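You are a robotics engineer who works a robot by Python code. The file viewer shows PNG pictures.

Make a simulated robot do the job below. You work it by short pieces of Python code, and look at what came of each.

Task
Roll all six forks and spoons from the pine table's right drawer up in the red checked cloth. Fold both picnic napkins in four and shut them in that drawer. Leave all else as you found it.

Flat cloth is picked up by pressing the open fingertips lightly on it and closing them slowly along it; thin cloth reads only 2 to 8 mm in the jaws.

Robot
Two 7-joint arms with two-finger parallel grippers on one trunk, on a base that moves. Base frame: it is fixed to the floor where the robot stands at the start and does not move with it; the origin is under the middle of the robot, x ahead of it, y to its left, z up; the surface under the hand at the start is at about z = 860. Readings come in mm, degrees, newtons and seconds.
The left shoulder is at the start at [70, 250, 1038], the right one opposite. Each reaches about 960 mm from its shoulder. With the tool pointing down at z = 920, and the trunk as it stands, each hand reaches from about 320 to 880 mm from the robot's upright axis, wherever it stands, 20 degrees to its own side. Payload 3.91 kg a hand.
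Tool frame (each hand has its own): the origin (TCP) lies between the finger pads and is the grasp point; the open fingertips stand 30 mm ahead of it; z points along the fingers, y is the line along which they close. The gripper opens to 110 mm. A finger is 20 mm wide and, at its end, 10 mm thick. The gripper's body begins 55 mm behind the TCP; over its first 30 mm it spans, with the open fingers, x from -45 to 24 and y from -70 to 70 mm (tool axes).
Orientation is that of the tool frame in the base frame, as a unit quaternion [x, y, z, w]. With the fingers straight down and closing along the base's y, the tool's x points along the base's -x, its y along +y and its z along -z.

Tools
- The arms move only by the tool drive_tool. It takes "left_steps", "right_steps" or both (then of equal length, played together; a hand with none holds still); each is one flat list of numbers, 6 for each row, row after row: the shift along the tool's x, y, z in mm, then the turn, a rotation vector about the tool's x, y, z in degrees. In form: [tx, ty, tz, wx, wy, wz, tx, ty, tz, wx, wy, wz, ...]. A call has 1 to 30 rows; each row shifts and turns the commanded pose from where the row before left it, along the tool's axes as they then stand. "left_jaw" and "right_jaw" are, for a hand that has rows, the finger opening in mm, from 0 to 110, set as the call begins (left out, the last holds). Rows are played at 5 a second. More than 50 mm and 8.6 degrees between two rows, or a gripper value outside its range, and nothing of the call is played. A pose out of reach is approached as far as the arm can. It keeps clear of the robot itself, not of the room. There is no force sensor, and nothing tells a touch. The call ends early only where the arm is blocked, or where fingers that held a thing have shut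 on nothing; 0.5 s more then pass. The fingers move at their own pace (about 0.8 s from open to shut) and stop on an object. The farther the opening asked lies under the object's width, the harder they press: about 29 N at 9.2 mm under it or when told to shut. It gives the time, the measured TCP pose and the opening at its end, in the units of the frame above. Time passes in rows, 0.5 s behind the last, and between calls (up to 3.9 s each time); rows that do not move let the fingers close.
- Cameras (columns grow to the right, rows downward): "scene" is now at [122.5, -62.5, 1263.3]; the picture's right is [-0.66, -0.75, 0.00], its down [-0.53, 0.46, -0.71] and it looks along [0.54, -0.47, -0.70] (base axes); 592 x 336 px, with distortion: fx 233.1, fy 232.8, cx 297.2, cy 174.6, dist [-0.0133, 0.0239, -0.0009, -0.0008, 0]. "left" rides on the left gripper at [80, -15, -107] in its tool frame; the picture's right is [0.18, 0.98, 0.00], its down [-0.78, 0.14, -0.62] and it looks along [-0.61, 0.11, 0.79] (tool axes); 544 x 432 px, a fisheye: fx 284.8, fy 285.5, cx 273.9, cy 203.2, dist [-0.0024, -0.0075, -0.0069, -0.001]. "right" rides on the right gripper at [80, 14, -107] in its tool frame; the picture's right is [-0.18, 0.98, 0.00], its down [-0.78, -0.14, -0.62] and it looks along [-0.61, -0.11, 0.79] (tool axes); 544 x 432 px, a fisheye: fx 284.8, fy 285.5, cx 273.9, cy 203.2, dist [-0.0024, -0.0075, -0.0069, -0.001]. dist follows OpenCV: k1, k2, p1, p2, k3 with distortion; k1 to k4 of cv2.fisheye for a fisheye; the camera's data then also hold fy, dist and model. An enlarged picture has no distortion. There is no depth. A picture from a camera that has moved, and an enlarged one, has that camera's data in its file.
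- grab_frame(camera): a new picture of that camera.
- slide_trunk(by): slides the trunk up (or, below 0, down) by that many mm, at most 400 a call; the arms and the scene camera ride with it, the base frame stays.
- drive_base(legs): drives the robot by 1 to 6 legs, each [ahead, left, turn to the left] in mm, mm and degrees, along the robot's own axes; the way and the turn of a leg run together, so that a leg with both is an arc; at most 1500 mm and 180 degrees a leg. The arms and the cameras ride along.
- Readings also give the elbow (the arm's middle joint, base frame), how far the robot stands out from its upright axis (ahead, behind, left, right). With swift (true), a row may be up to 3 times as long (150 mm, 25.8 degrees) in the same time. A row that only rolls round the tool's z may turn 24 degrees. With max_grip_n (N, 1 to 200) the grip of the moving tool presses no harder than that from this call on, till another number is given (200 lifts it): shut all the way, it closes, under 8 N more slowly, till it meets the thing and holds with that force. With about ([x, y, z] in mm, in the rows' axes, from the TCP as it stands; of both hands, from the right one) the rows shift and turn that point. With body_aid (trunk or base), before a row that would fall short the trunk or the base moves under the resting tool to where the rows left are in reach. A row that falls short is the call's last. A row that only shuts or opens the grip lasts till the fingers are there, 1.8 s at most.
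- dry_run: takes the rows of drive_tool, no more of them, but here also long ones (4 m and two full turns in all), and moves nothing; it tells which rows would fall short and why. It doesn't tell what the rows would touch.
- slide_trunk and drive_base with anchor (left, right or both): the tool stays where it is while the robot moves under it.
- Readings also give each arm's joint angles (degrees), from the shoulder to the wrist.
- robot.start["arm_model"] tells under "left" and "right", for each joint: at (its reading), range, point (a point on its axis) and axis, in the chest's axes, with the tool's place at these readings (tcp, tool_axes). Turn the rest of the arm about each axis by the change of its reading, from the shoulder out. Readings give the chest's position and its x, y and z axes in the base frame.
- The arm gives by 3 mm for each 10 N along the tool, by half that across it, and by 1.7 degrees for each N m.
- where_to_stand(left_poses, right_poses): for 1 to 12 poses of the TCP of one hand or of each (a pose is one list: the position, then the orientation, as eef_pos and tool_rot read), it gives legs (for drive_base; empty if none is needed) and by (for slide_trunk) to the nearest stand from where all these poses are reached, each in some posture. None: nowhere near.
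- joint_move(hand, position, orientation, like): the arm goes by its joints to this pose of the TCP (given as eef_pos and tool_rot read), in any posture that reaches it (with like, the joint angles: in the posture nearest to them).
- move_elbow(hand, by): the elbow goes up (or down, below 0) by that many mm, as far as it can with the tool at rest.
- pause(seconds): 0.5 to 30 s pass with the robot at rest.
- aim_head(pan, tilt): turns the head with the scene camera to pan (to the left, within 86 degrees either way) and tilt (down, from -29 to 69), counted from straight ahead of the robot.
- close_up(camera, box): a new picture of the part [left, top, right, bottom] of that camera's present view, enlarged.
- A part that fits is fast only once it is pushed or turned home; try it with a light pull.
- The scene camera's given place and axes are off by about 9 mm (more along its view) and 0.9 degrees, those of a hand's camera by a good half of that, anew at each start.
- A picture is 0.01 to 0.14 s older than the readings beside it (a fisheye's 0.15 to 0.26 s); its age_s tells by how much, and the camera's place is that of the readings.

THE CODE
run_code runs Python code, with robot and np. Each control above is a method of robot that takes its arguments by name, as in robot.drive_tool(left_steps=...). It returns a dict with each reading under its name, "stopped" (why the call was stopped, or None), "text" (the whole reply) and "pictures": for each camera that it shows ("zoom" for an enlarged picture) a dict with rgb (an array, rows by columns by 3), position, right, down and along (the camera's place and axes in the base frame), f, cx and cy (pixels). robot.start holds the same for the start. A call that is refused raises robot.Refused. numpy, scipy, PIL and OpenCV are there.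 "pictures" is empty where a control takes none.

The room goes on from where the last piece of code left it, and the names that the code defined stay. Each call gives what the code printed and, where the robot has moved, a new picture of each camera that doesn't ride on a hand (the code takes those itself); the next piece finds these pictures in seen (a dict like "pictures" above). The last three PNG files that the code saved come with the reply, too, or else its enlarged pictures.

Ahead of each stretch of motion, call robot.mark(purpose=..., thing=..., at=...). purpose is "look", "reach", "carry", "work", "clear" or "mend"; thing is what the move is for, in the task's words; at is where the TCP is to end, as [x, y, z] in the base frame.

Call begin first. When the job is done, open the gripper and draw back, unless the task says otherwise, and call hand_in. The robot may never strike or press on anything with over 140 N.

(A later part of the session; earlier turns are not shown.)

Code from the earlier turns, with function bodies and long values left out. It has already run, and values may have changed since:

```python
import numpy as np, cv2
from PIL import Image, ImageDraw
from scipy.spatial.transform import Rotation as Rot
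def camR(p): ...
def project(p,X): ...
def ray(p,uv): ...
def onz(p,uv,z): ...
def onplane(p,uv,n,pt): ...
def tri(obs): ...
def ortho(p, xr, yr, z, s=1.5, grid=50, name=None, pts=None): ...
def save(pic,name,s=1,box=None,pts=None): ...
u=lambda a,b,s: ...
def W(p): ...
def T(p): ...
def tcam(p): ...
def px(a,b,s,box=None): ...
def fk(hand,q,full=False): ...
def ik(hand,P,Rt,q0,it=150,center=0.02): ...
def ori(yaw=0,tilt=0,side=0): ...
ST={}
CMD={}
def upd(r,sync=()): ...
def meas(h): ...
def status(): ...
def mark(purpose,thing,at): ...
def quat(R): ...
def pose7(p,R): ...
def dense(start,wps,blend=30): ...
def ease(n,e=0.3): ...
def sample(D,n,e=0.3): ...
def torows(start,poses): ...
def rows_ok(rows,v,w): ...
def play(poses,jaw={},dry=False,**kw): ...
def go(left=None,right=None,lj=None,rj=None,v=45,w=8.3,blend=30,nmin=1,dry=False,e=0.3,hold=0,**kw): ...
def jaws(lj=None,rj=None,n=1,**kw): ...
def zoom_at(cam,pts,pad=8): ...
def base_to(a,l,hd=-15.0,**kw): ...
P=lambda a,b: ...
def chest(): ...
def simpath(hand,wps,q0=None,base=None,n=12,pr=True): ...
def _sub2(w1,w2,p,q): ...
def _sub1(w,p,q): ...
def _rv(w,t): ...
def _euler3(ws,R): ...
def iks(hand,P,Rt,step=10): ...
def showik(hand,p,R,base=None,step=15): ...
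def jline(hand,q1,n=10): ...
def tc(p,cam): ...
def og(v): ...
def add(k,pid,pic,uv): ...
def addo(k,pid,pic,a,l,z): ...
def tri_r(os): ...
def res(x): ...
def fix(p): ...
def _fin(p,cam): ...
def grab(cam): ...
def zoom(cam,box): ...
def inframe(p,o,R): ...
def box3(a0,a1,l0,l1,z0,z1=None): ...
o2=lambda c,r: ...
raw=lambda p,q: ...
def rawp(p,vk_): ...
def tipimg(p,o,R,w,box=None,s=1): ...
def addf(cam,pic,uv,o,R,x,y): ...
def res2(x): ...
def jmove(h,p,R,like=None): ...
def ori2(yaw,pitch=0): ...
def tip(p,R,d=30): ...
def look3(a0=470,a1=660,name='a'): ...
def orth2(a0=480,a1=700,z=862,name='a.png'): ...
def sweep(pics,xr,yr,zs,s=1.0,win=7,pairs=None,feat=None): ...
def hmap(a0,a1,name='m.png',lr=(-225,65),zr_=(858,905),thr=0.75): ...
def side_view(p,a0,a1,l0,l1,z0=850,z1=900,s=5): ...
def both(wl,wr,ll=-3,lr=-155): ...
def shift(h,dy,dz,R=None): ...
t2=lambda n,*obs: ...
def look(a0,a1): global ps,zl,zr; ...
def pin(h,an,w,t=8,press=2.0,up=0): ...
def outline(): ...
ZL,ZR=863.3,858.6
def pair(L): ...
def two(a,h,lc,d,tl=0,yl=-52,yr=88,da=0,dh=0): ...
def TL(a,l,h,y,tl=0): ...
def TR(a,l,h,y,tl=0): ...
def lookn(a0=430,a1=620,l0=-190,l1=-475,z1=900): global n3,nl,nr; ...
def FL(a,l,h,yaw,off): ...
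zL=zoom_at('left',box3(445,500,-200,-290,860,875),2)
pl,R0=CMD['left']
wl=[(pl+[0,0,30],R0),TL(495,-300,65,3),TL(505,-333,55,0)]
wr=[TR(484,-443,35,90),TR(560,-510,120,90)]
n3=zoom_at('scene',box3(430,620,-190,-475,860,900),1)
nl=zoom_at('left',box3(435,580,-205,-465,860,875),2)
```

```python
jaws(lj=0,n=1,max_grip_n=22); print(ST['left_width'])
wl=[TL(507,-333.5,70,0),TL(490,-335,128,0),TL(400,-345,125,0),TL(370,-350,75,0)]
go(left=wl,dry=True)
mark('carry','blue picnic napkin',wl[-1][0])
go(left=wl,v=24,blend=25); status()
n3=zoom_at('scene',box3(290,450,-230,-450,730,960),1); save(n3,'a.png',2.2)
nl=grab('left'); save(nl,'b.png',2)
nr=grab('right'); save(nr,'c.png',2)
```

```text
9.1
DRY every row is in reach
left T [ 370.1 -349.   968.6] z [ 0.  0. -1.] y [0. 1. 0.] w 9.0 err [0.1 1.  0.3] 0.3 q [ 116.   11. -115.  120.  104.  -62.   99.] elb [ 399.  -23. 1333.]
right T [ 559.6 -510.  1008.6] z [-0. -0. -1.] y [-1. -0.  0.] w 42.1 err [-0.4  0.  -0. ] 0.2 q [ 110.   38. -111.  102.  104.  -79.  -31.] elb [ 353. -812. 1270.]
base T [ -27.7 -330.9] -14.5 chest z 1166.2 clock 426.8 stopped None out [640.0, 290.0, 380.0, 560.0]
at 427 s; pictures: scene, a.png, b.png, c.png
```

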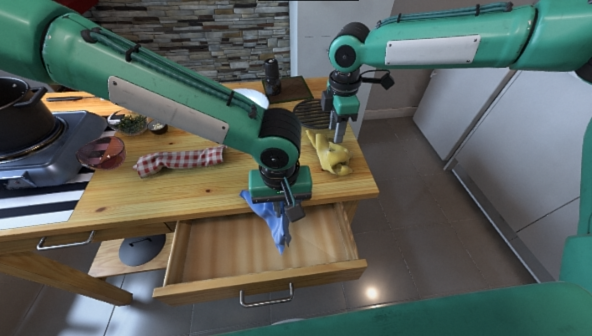

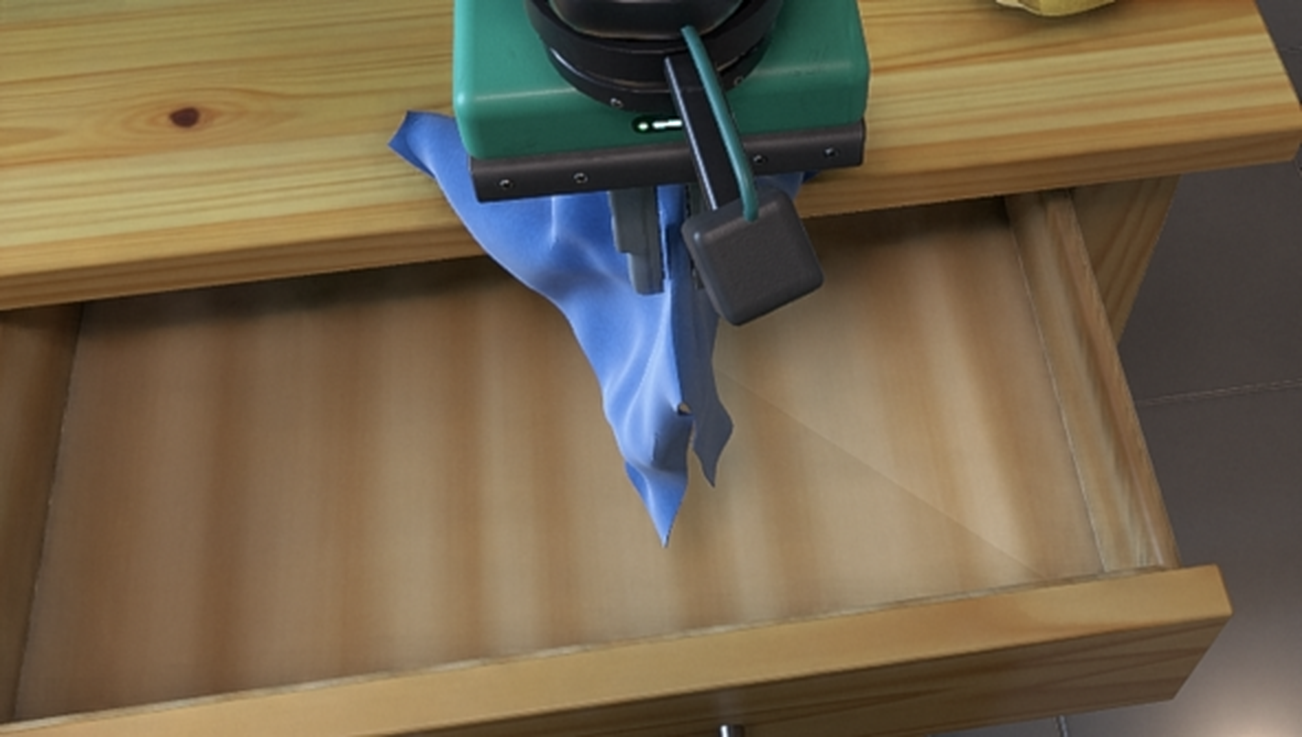

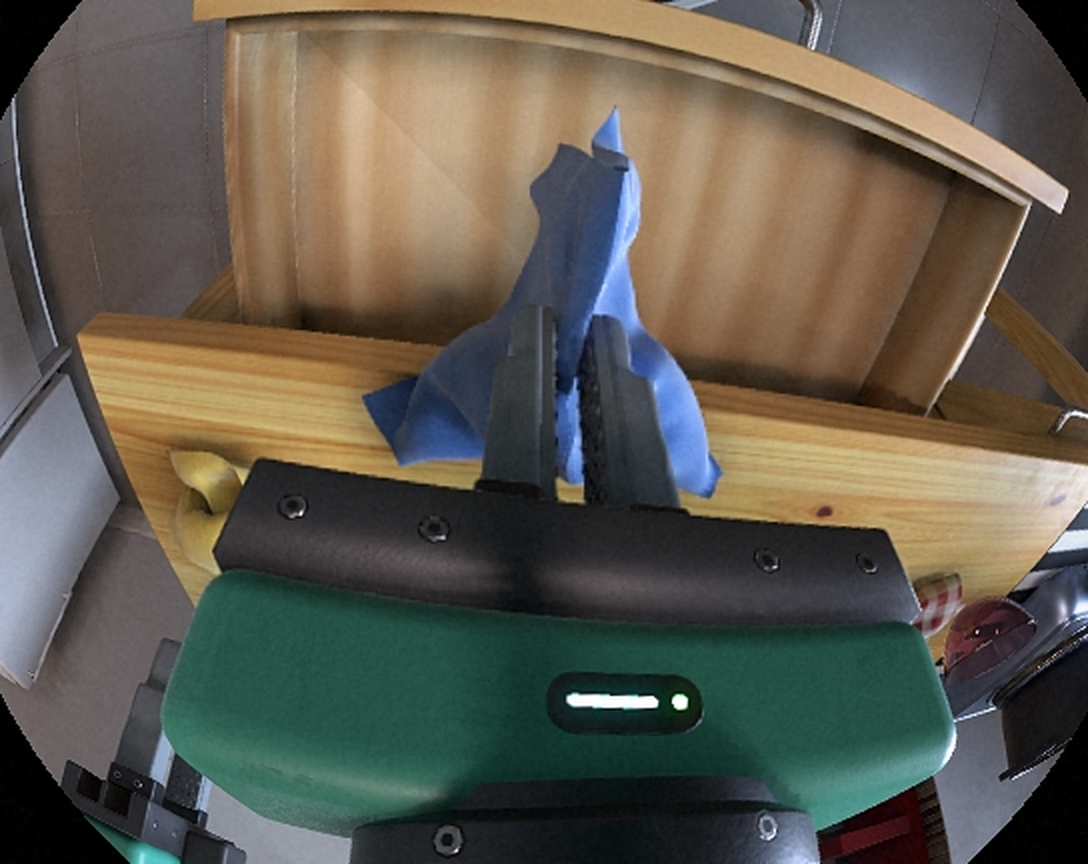

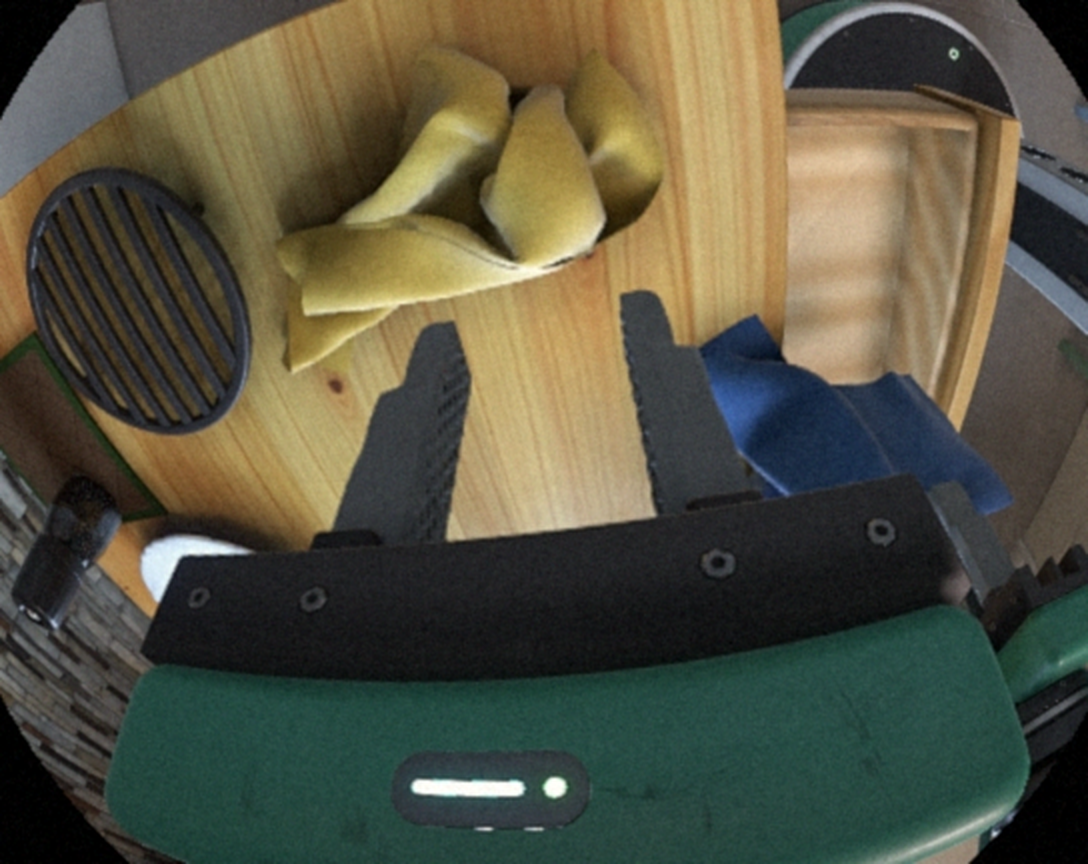

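```python
t2('farL1',(n3,(389,146),2.2),(nl,(722,472),2))
t2('farL2',(n3,(407,111),2.2),(nl,(712,497),2))
t2('farR',(nr,(756,316),2),(nl,(363,397),2))
t2('nearL',(n3,(665,547),2.2),(nl,(616,105),2))
t2('nearR',(n3,(712,486),2.2),(nl,(560,145),2))
t2('ridge',(n3,(684,408),2.2),(nl,(622,165),2))
z1=zoom('left',[170,40,380,260]); save(z1,'a.png',2)
z2=zoom('right',[330,140,520,280]); save(z2,'b.png',2)
```

```text
farL1 [ 482.5 -237.3  864.9] [0.1, 0.1]
farL2 [ 484.  -247.8  884.4] [0.9, 0.9]
farR [ 463.4 -433.1  861.5] [2.6, 2.6]
nearL [ 314.5 -335.   829.5] [1.1, 1.1]
nearR [ 338.9 -354.8  820.7] [1.1, 1.1]
ridge [ 315.2 -346.5  943.1] [1.4, 1.4]
at 427 s; pictures: a.png, b.png
```

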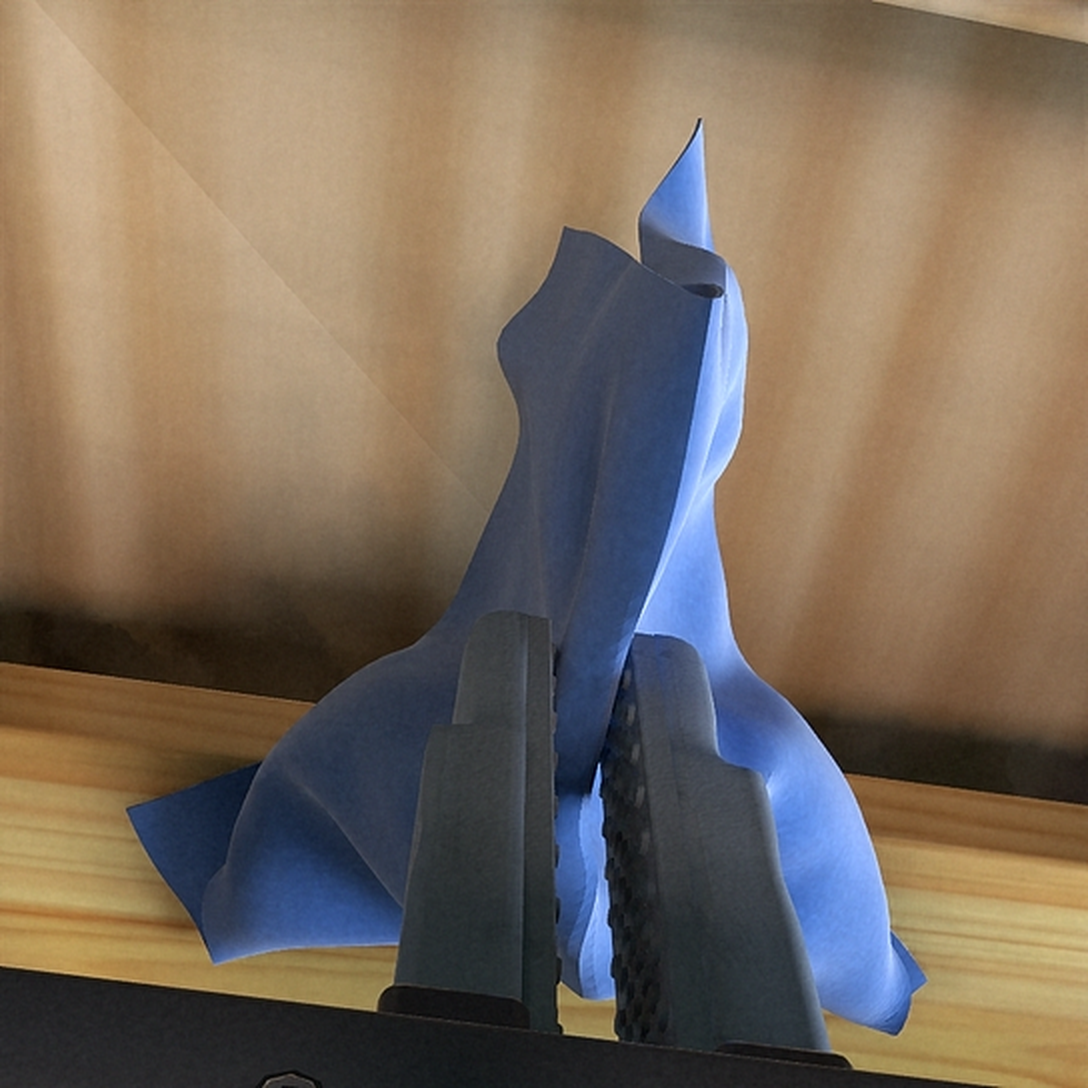

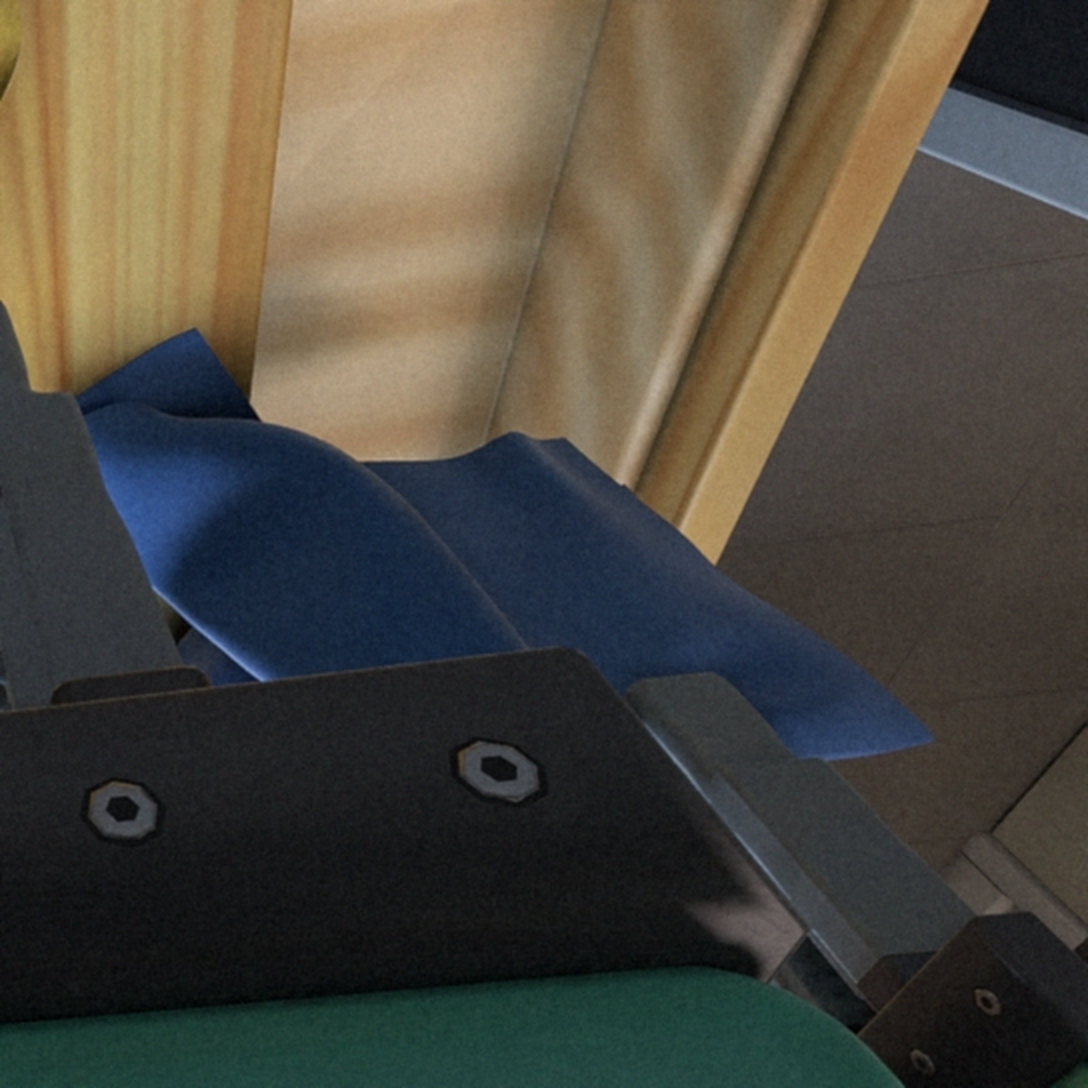

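```python
def RZ(d): return Rot.from_rotvec([0,0,np.radians(d)]).as_matrix()
RH=RZ(-25)@ori(90,0,90); u=RH[:,2]
PL=np.array([520,-250,0.])
wl=[TL(400,-335,150,10),TL(470,-285,220,40),TL(520,-250,235,65)]
wr=[tip((520,-500,ZR+160),RZ(-10)@ori(90,0,35)),tip(PL-u*150+[0,0,ZR+180],RH)]
go(left=wl,right=wr,dry=True)
```

```text
DRY every row is in reach
at 427 s; pictures: scene
```

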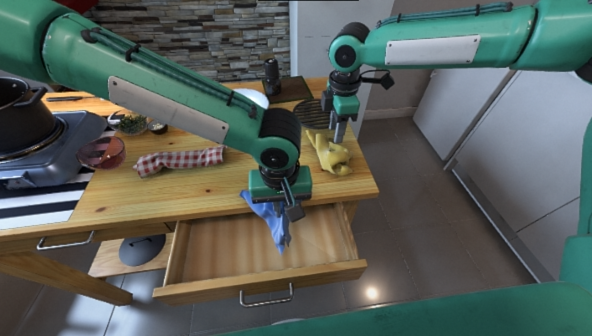

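```python
mark('mend','blue picnic napkin',wl[-1][0])
go(left=wl,right=wr,rj=56,v=26,w=8); status()
n3=zoom_at('scene',box3(470,600,-120,-400,860,1130),1); save(n3,'a.png',2.2)
nl=grab('left'); save(nl,'b.png',2)
nr=grab('right'); save(nr,'c.png',2)
```

```text
left T [ 520.5 -247.6 1128.6] z [-0. -0. -1.] y [-0.91  0.42  0.  ] w 1.9 err [0.5 2.4 0.3] 0.2 q [ 130.   24. -119.  100.  125.  -76.  127.] elb [ 332.   65. 1398.]
right T [ 443.8 -413.4 1038.4] z [ 0.42  0.91 -0.  ] y [-0.91  0.42  0.  ] w 56.2 err [-0.1 -0.3 -0.2] 0.2 q [  84.   62. -108.  134.  105.   17.  -33.] elb [ 249. -924. 1140.]
base T [ -27.7 -330.9] -14.5 chest z 1167.2 clock 430.9 stopped None out [610.0, 290.0, 470.0, 670.0]
at 432 s; pictures: scene, a.png, b.png, c.png
```

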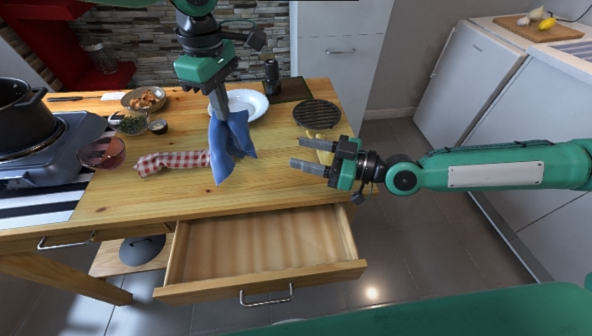

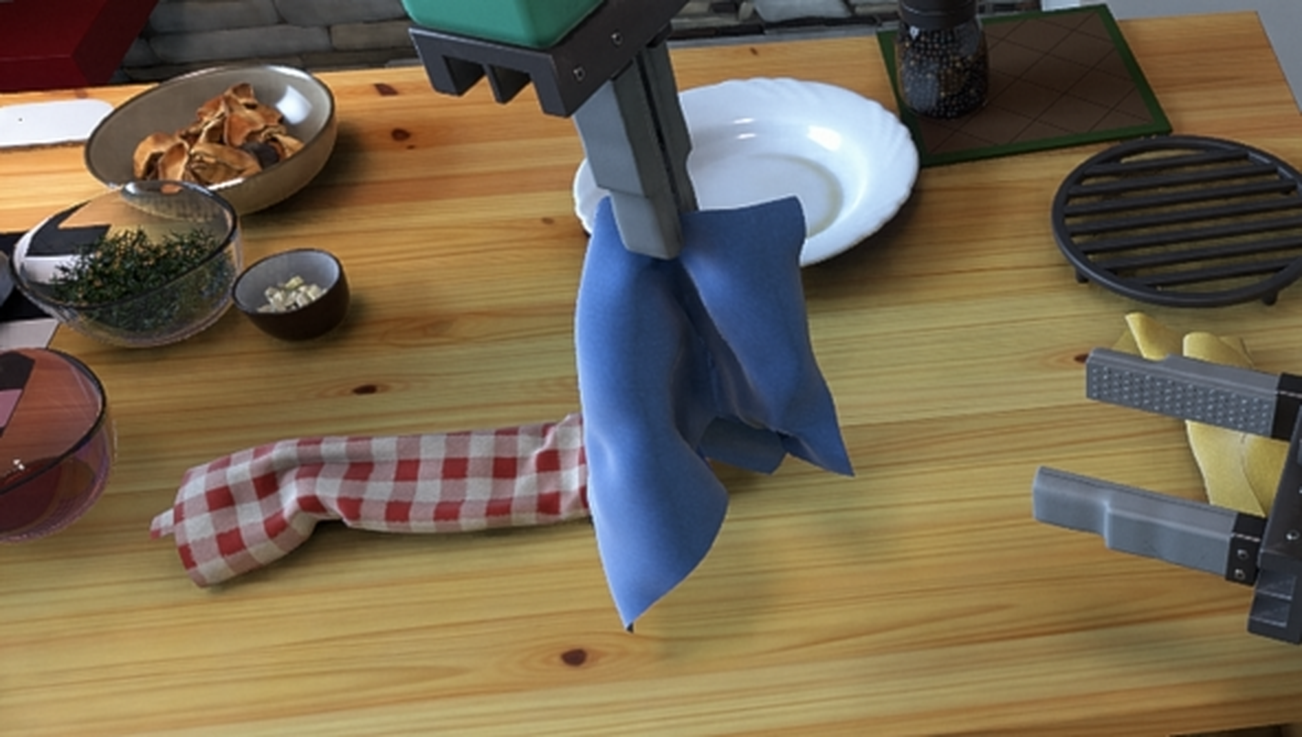

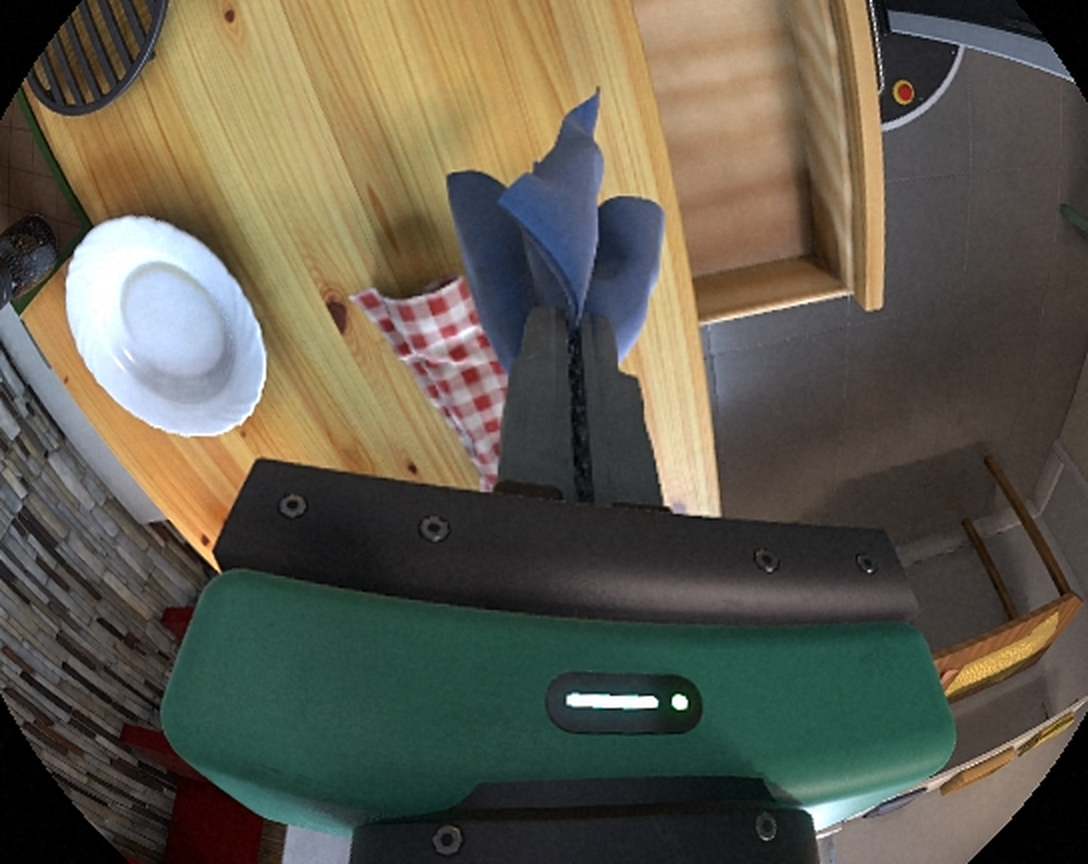

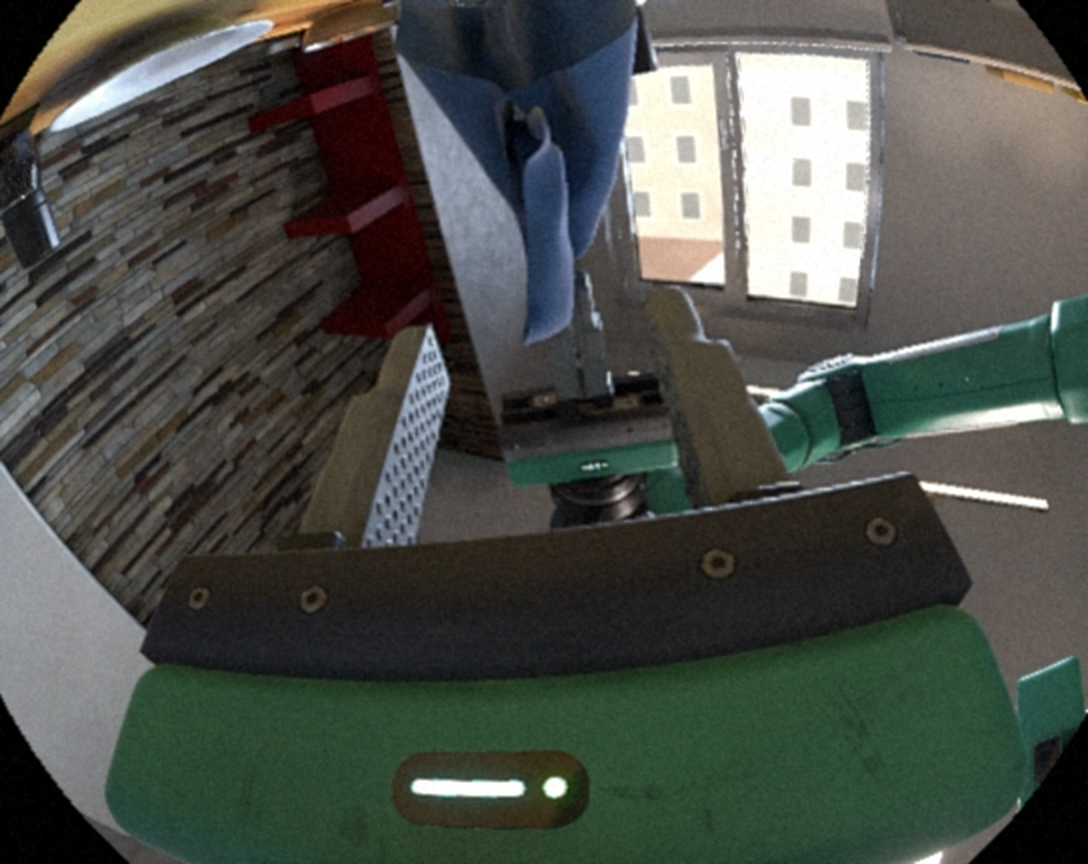

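```python
z0=zoom_at('scene',box3(470,530,-230,-330,970,1120),1); save(z0,'a.png',2.2)
z1=zoom('left',[215,35,345,175]); save(z1,'b.png',2)
z2=zoom('right',[200,20,350,180]); save(z2,'c.png',2)
```

```text
at 432 s; pictures: a.png, b.png, c.png
```

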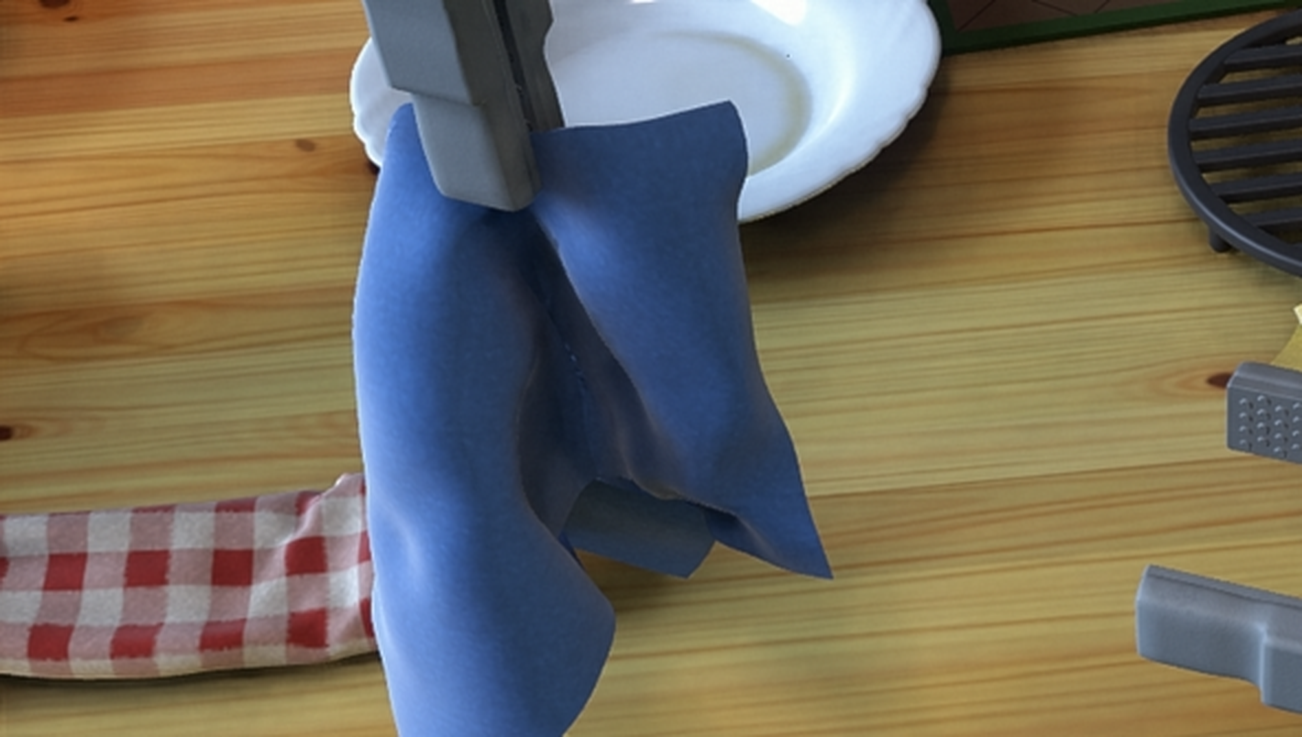

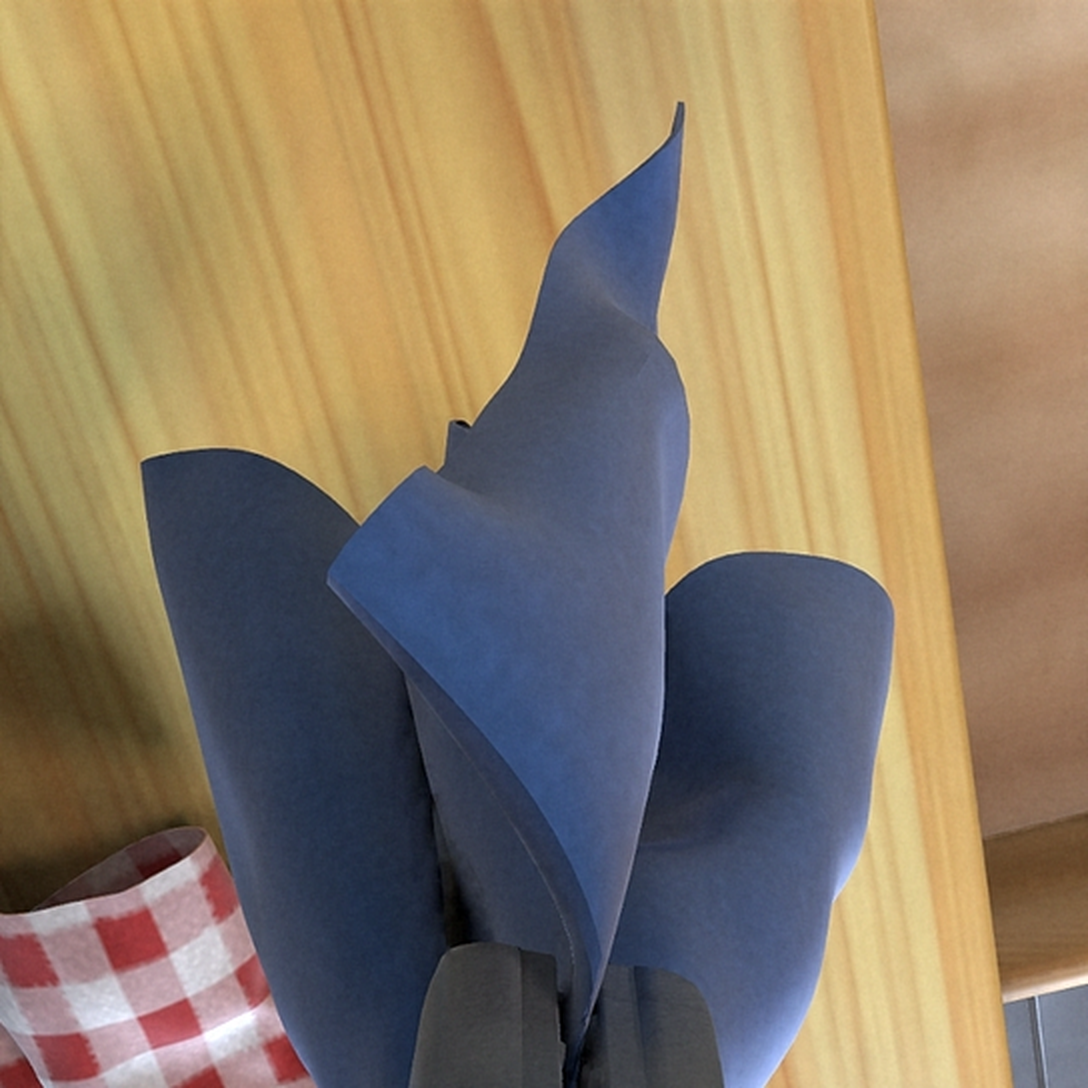

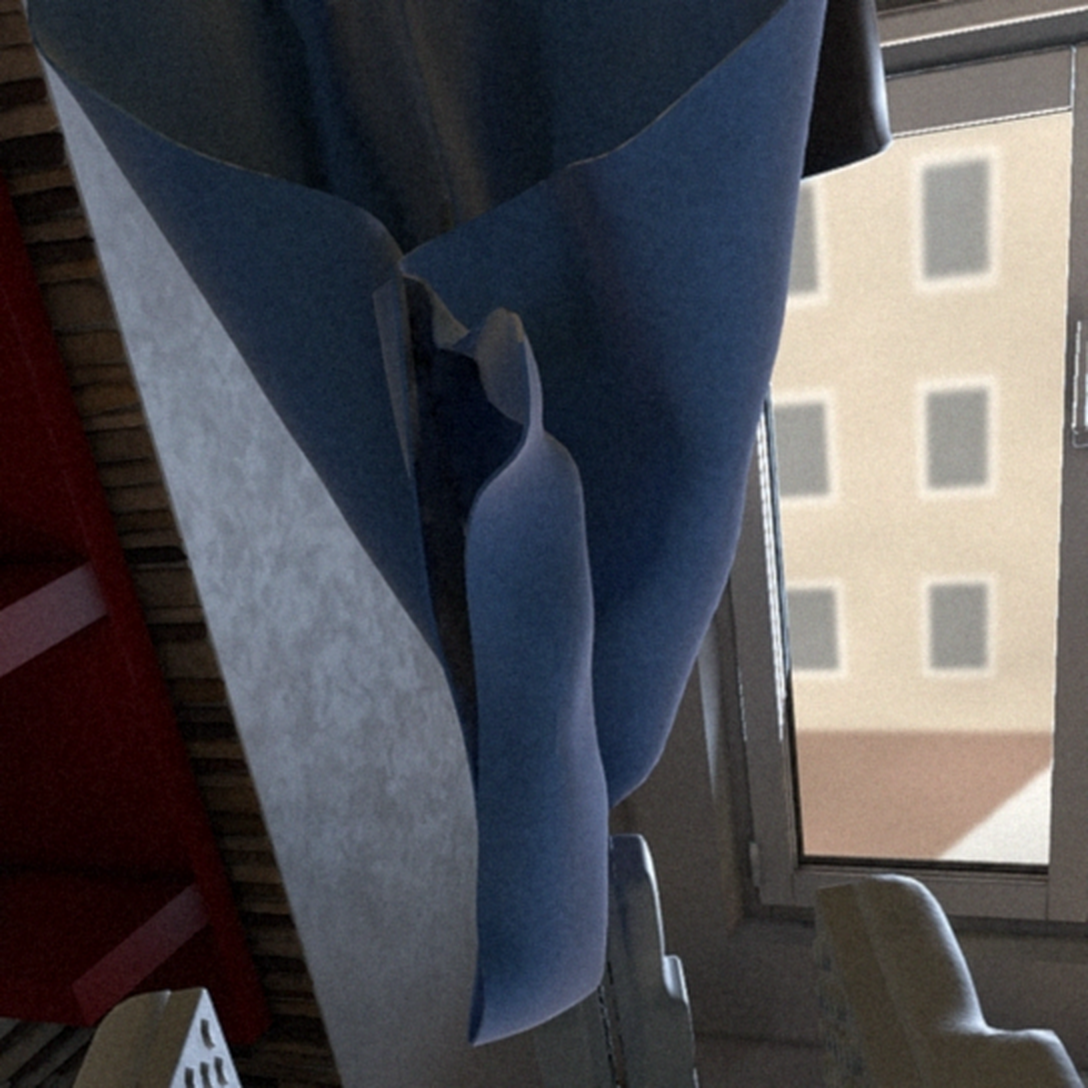

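```python
t2('C',(z0,(832,578),2.2),(z1,(681,101),2),(z2,(522,335),2))
t2('creaseEnd',(z0,(731,101),2.2),(z1,(327,580),2),(z2,(470,1044),2))
t2('hem40',(z0,(790,432),2.2),(z1,(553,247),2),(z2,(470,510),2))
t2('side30',(z0,(718,539),2.2),(z2,(497,308),2))
t2('B',(z0,(688,577),2.2),(z1,(450,421),2),(z2,(372,295),2))
t2('D',(n3,(628,627),2.2),(nr,(650,0),2))
print(meas('right')[0],u)
```

```text
C [ 488.4 -303.   994.7] [1.3, 1.6, 1.9]
creaseEnd [ 524.6 -295.6 1106.4] [2.3, 2.3, 1.7]
hem40 [ 506.9 -296.  1020.1] [5.1, 0.3, 5.3]
side30 [ 503.2 -276.9  995.9] [0.7, 0.7]
B [ 519.8 -272.   984.3] [12.9, 6.1, 8.9]
D [ 461.9 -203.7  950.3] [5.2, 5.2]
[ 443.82309131 -413.41697307 1038.4       ] [ 4.22618262e-01  9.06307787e-01 -2.22044605e-16]
at 432 s; pictures: none, as the robot has not moved
```

```python
gC=np.array([499.5,-287,1006.])
mark('mend','blue picnic napkin',tip(gC,RH)[0])
go(right=[tip(gC-u*45,RH),tip(gC,RH)],rj=38,v=20,blend=20,max_grip_n=20)
z2=zoom('right',[200,80,370,250]); save(z2,'c.png',1.6)
jaws(rj=0,n=1,max_grip_n=20); status()
z0=zoom_at('scene',box3(470,530,-230,-330,970,1120),1); save(z0,'a.png',2.2)
z1=zoom('left',[215,20,345,175]); save(z1,'b.png',1.6)
```

```text
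left T [ 520.4 -247.4 1128.6] z [-0. -0. -1.] y [-0.9   0.43  0.  ] w 1.9 err [0.4 2.6 0.3] 0.3 q [ 130.   24. -118.  100.  125.  -76.  127.] elb [ 331.   66. 1398.]
right T [ 486.  -313.5 1005.9] z [ 0.43  0.91 -0.  ] y [-0.91  0.43  0.  ] w 1.8 err [-0.8  0.7 -0.1] 0.2 q [  85.   42. -112.  123.  122.   27.  -46.] elb [ 354. -832. 1131.]
base T [ -27.7 -330.9] -14.5 chest z 1165.8 clock 436.2 stopped None out [610.0, 290.0, 470.0, 580.0]
at 436 s; pictures: scene, c.png, a.png, b.png
```

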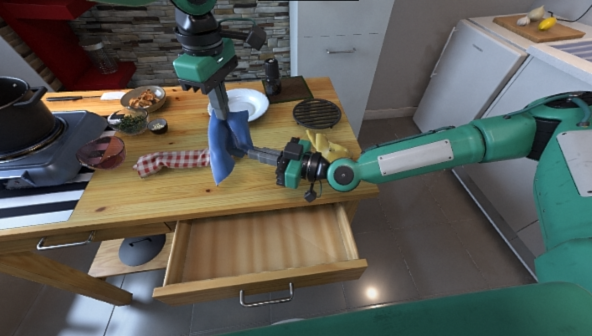

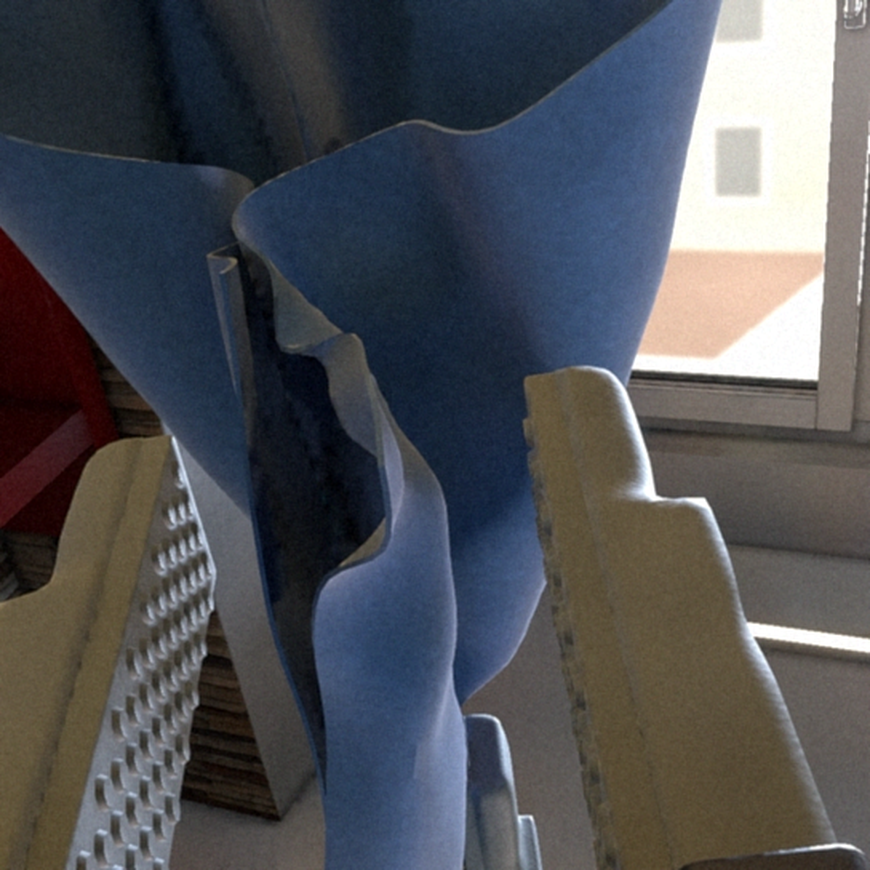

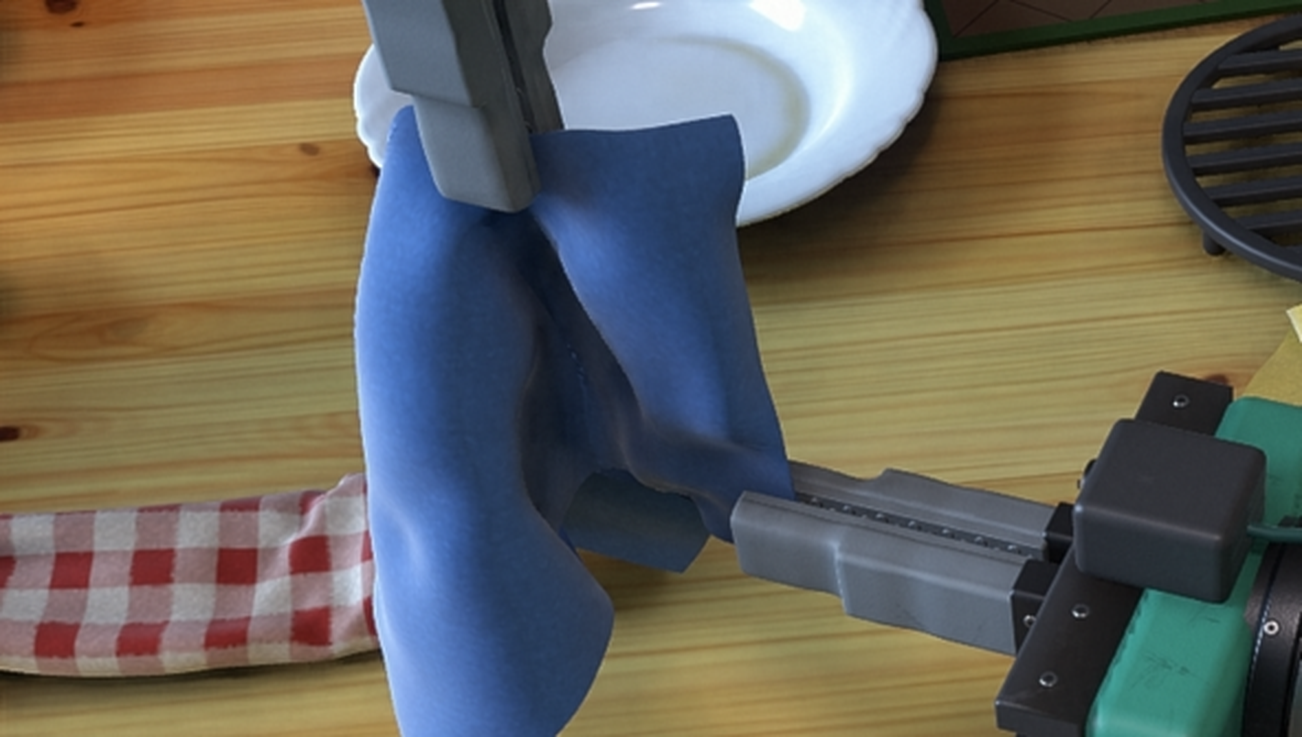

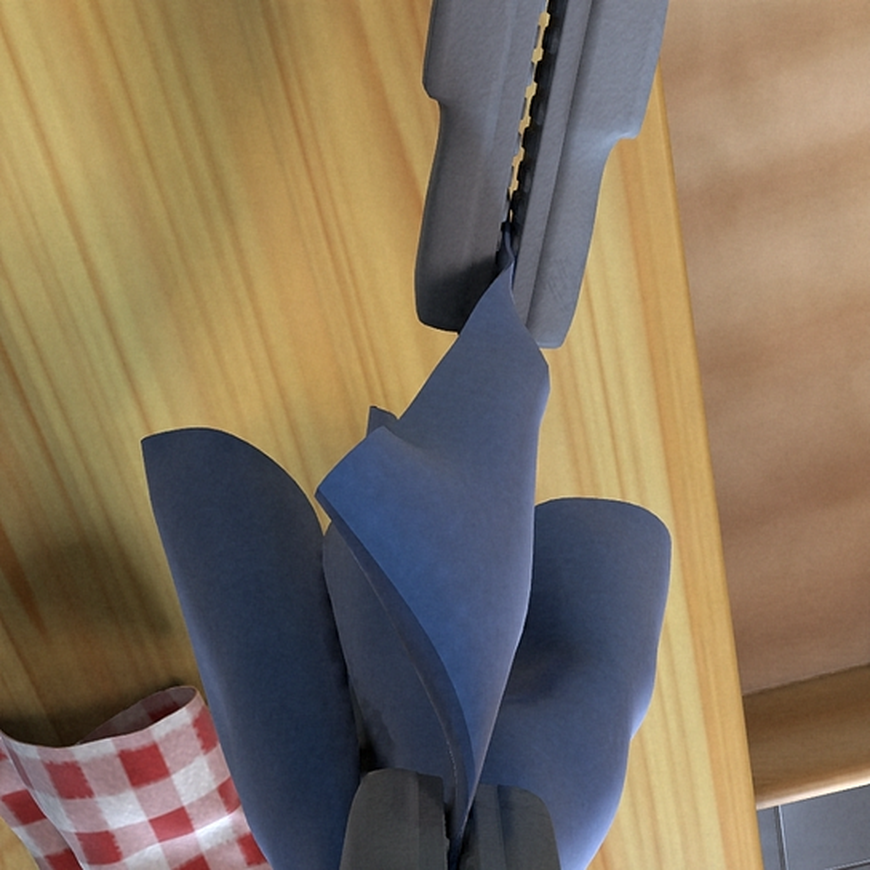

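```python
wl=[TL(520,-225,270,55),tip((510,-160,ZL+230),ori(-20,0,-15)),tip((490,-185,ZL+140),ori(-90,0,-55))]
wr=[tip((497,-320,ZR+190),RZ(-20)@ori(90,0,75)),tip((495,-375,ZR+280),RZ(-8)@ori(90,0,35)),tip((500,-380,ZR+335),ori(90,0,0))]
go(left=wl,right=wr,dry=True)
mark('mend','blue picnic napkin',wr[-1][0])
jaws(lj=40,n=1,max_grip_n=20)
go(left=wl,right=wr,v=28,w=8.3); status()
n3=zoom_at('scene',box3(470,560,-250,-480,860,1220),1); save(n3,'a.png',2.2)
nl=grab('left'); save(nl,'b.png',2)
nr=grab('right'); save(nr,'c.png',2)
```

```text
DRY every row is in reach
left T [ 490.  -159.2 1020.4] z [-0.   -0.82 -0.57] y [ 1. -0.  0.] w 40.0 err [ 0.   1.2 -0.1] 0.2 q [ 85.  63. -90. 114. 130. -49. -58.] elb [ 236.  268. 1151.]
right T [ 499.  -379.6 1222.9] z [ 0.  0. -1.] y [-1.  0. -0.] w 1.8 err [-1.   0.4 -0.7] 0.3 q [ 141.   19. -120.   95.  137.  -81.  -30.] elb [ 295. -691. 1458.]
base T [ -27.7 -330.9] -14.5 chest z 1166.7 clock 443.5 stopped None out [580.0, 290.0, 670.0, 440.0]
at 445 s; pictures: scene, a.png, b.png, c.png
```

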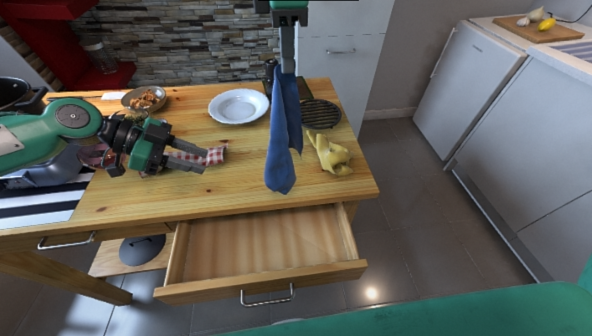

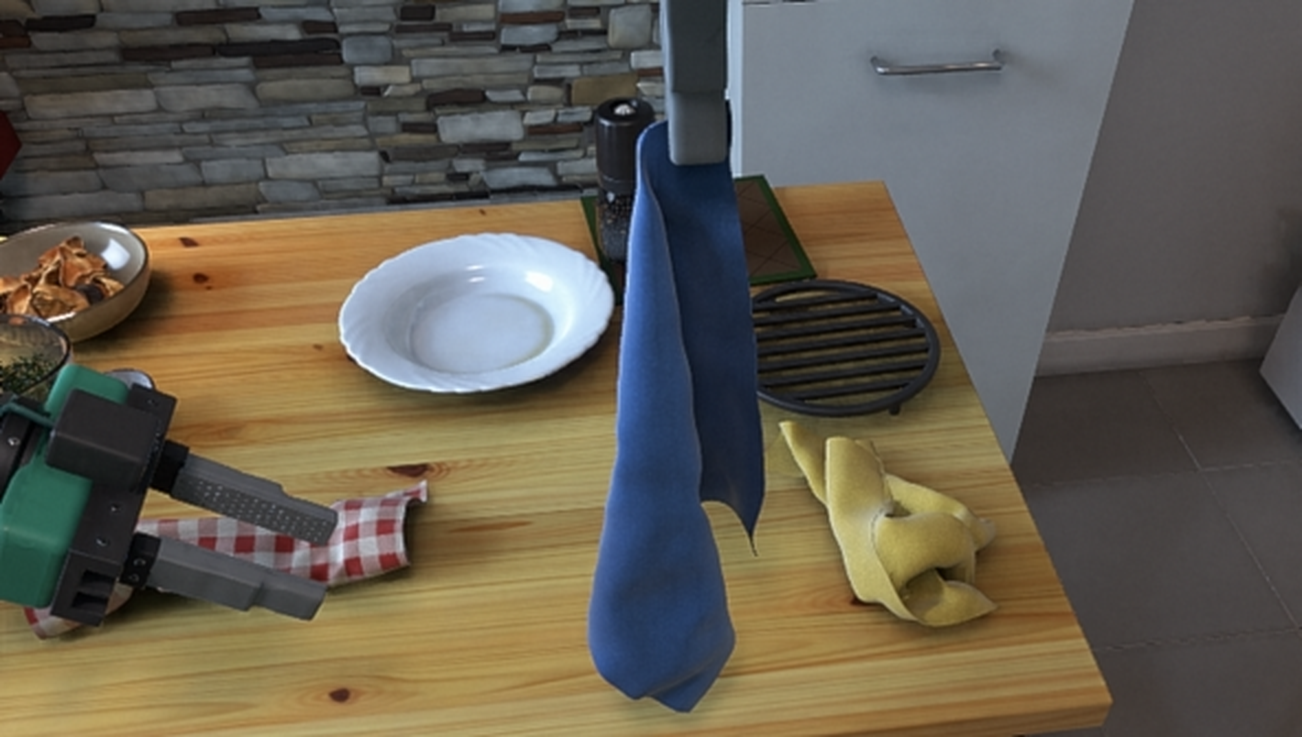

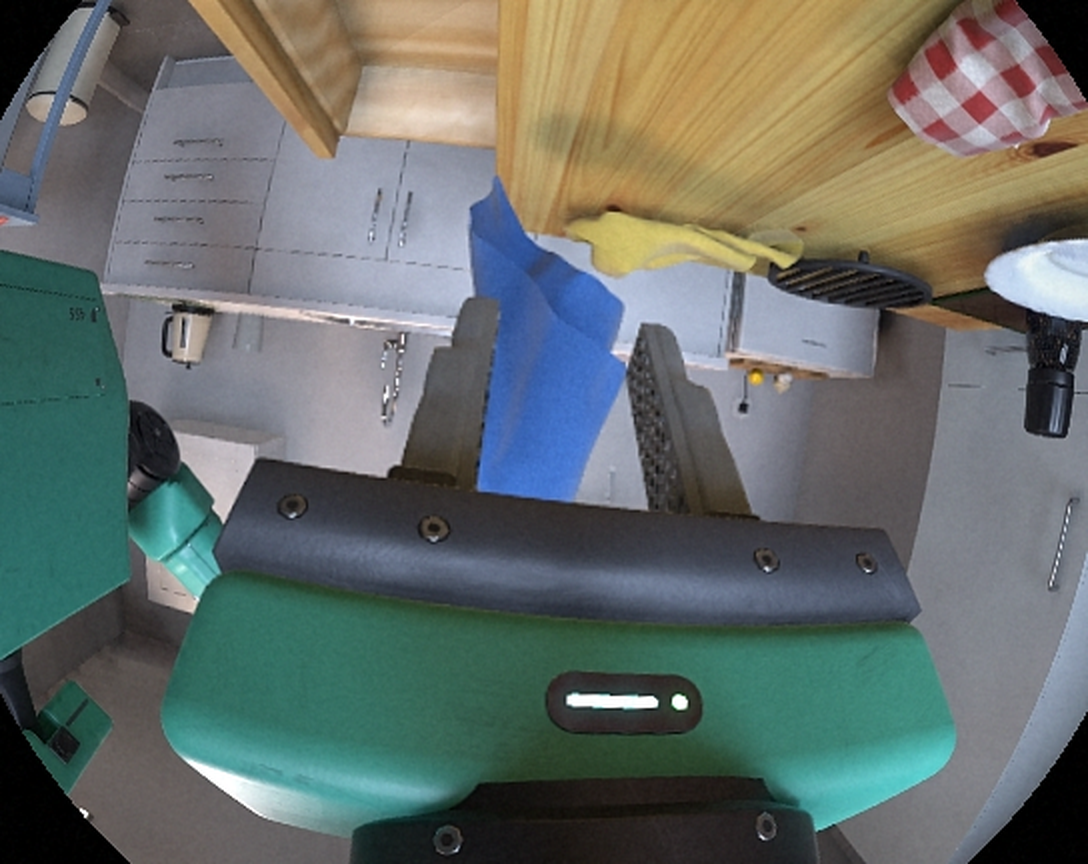

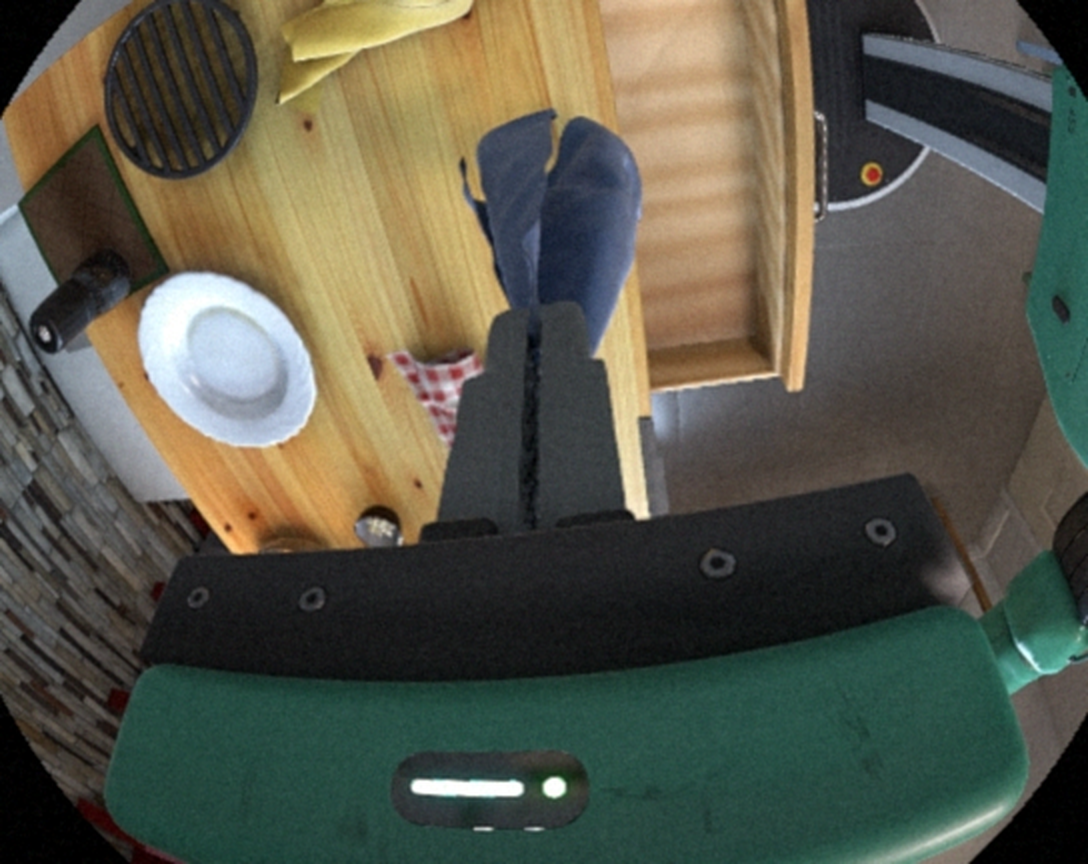

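```python
z1=zoom('left',[220,80,340,255]); save(z1,'a.png',2)
z2=zoom('right',[205,45,335,175]); save(z2,'b.png',2)
z0=zoom_at('scene',box3(470,560,-320,-440,880,1060),1); save(z0,'c.png',2)
```

```text
at 445 s; pictures: a.png, b.png, c.png
```

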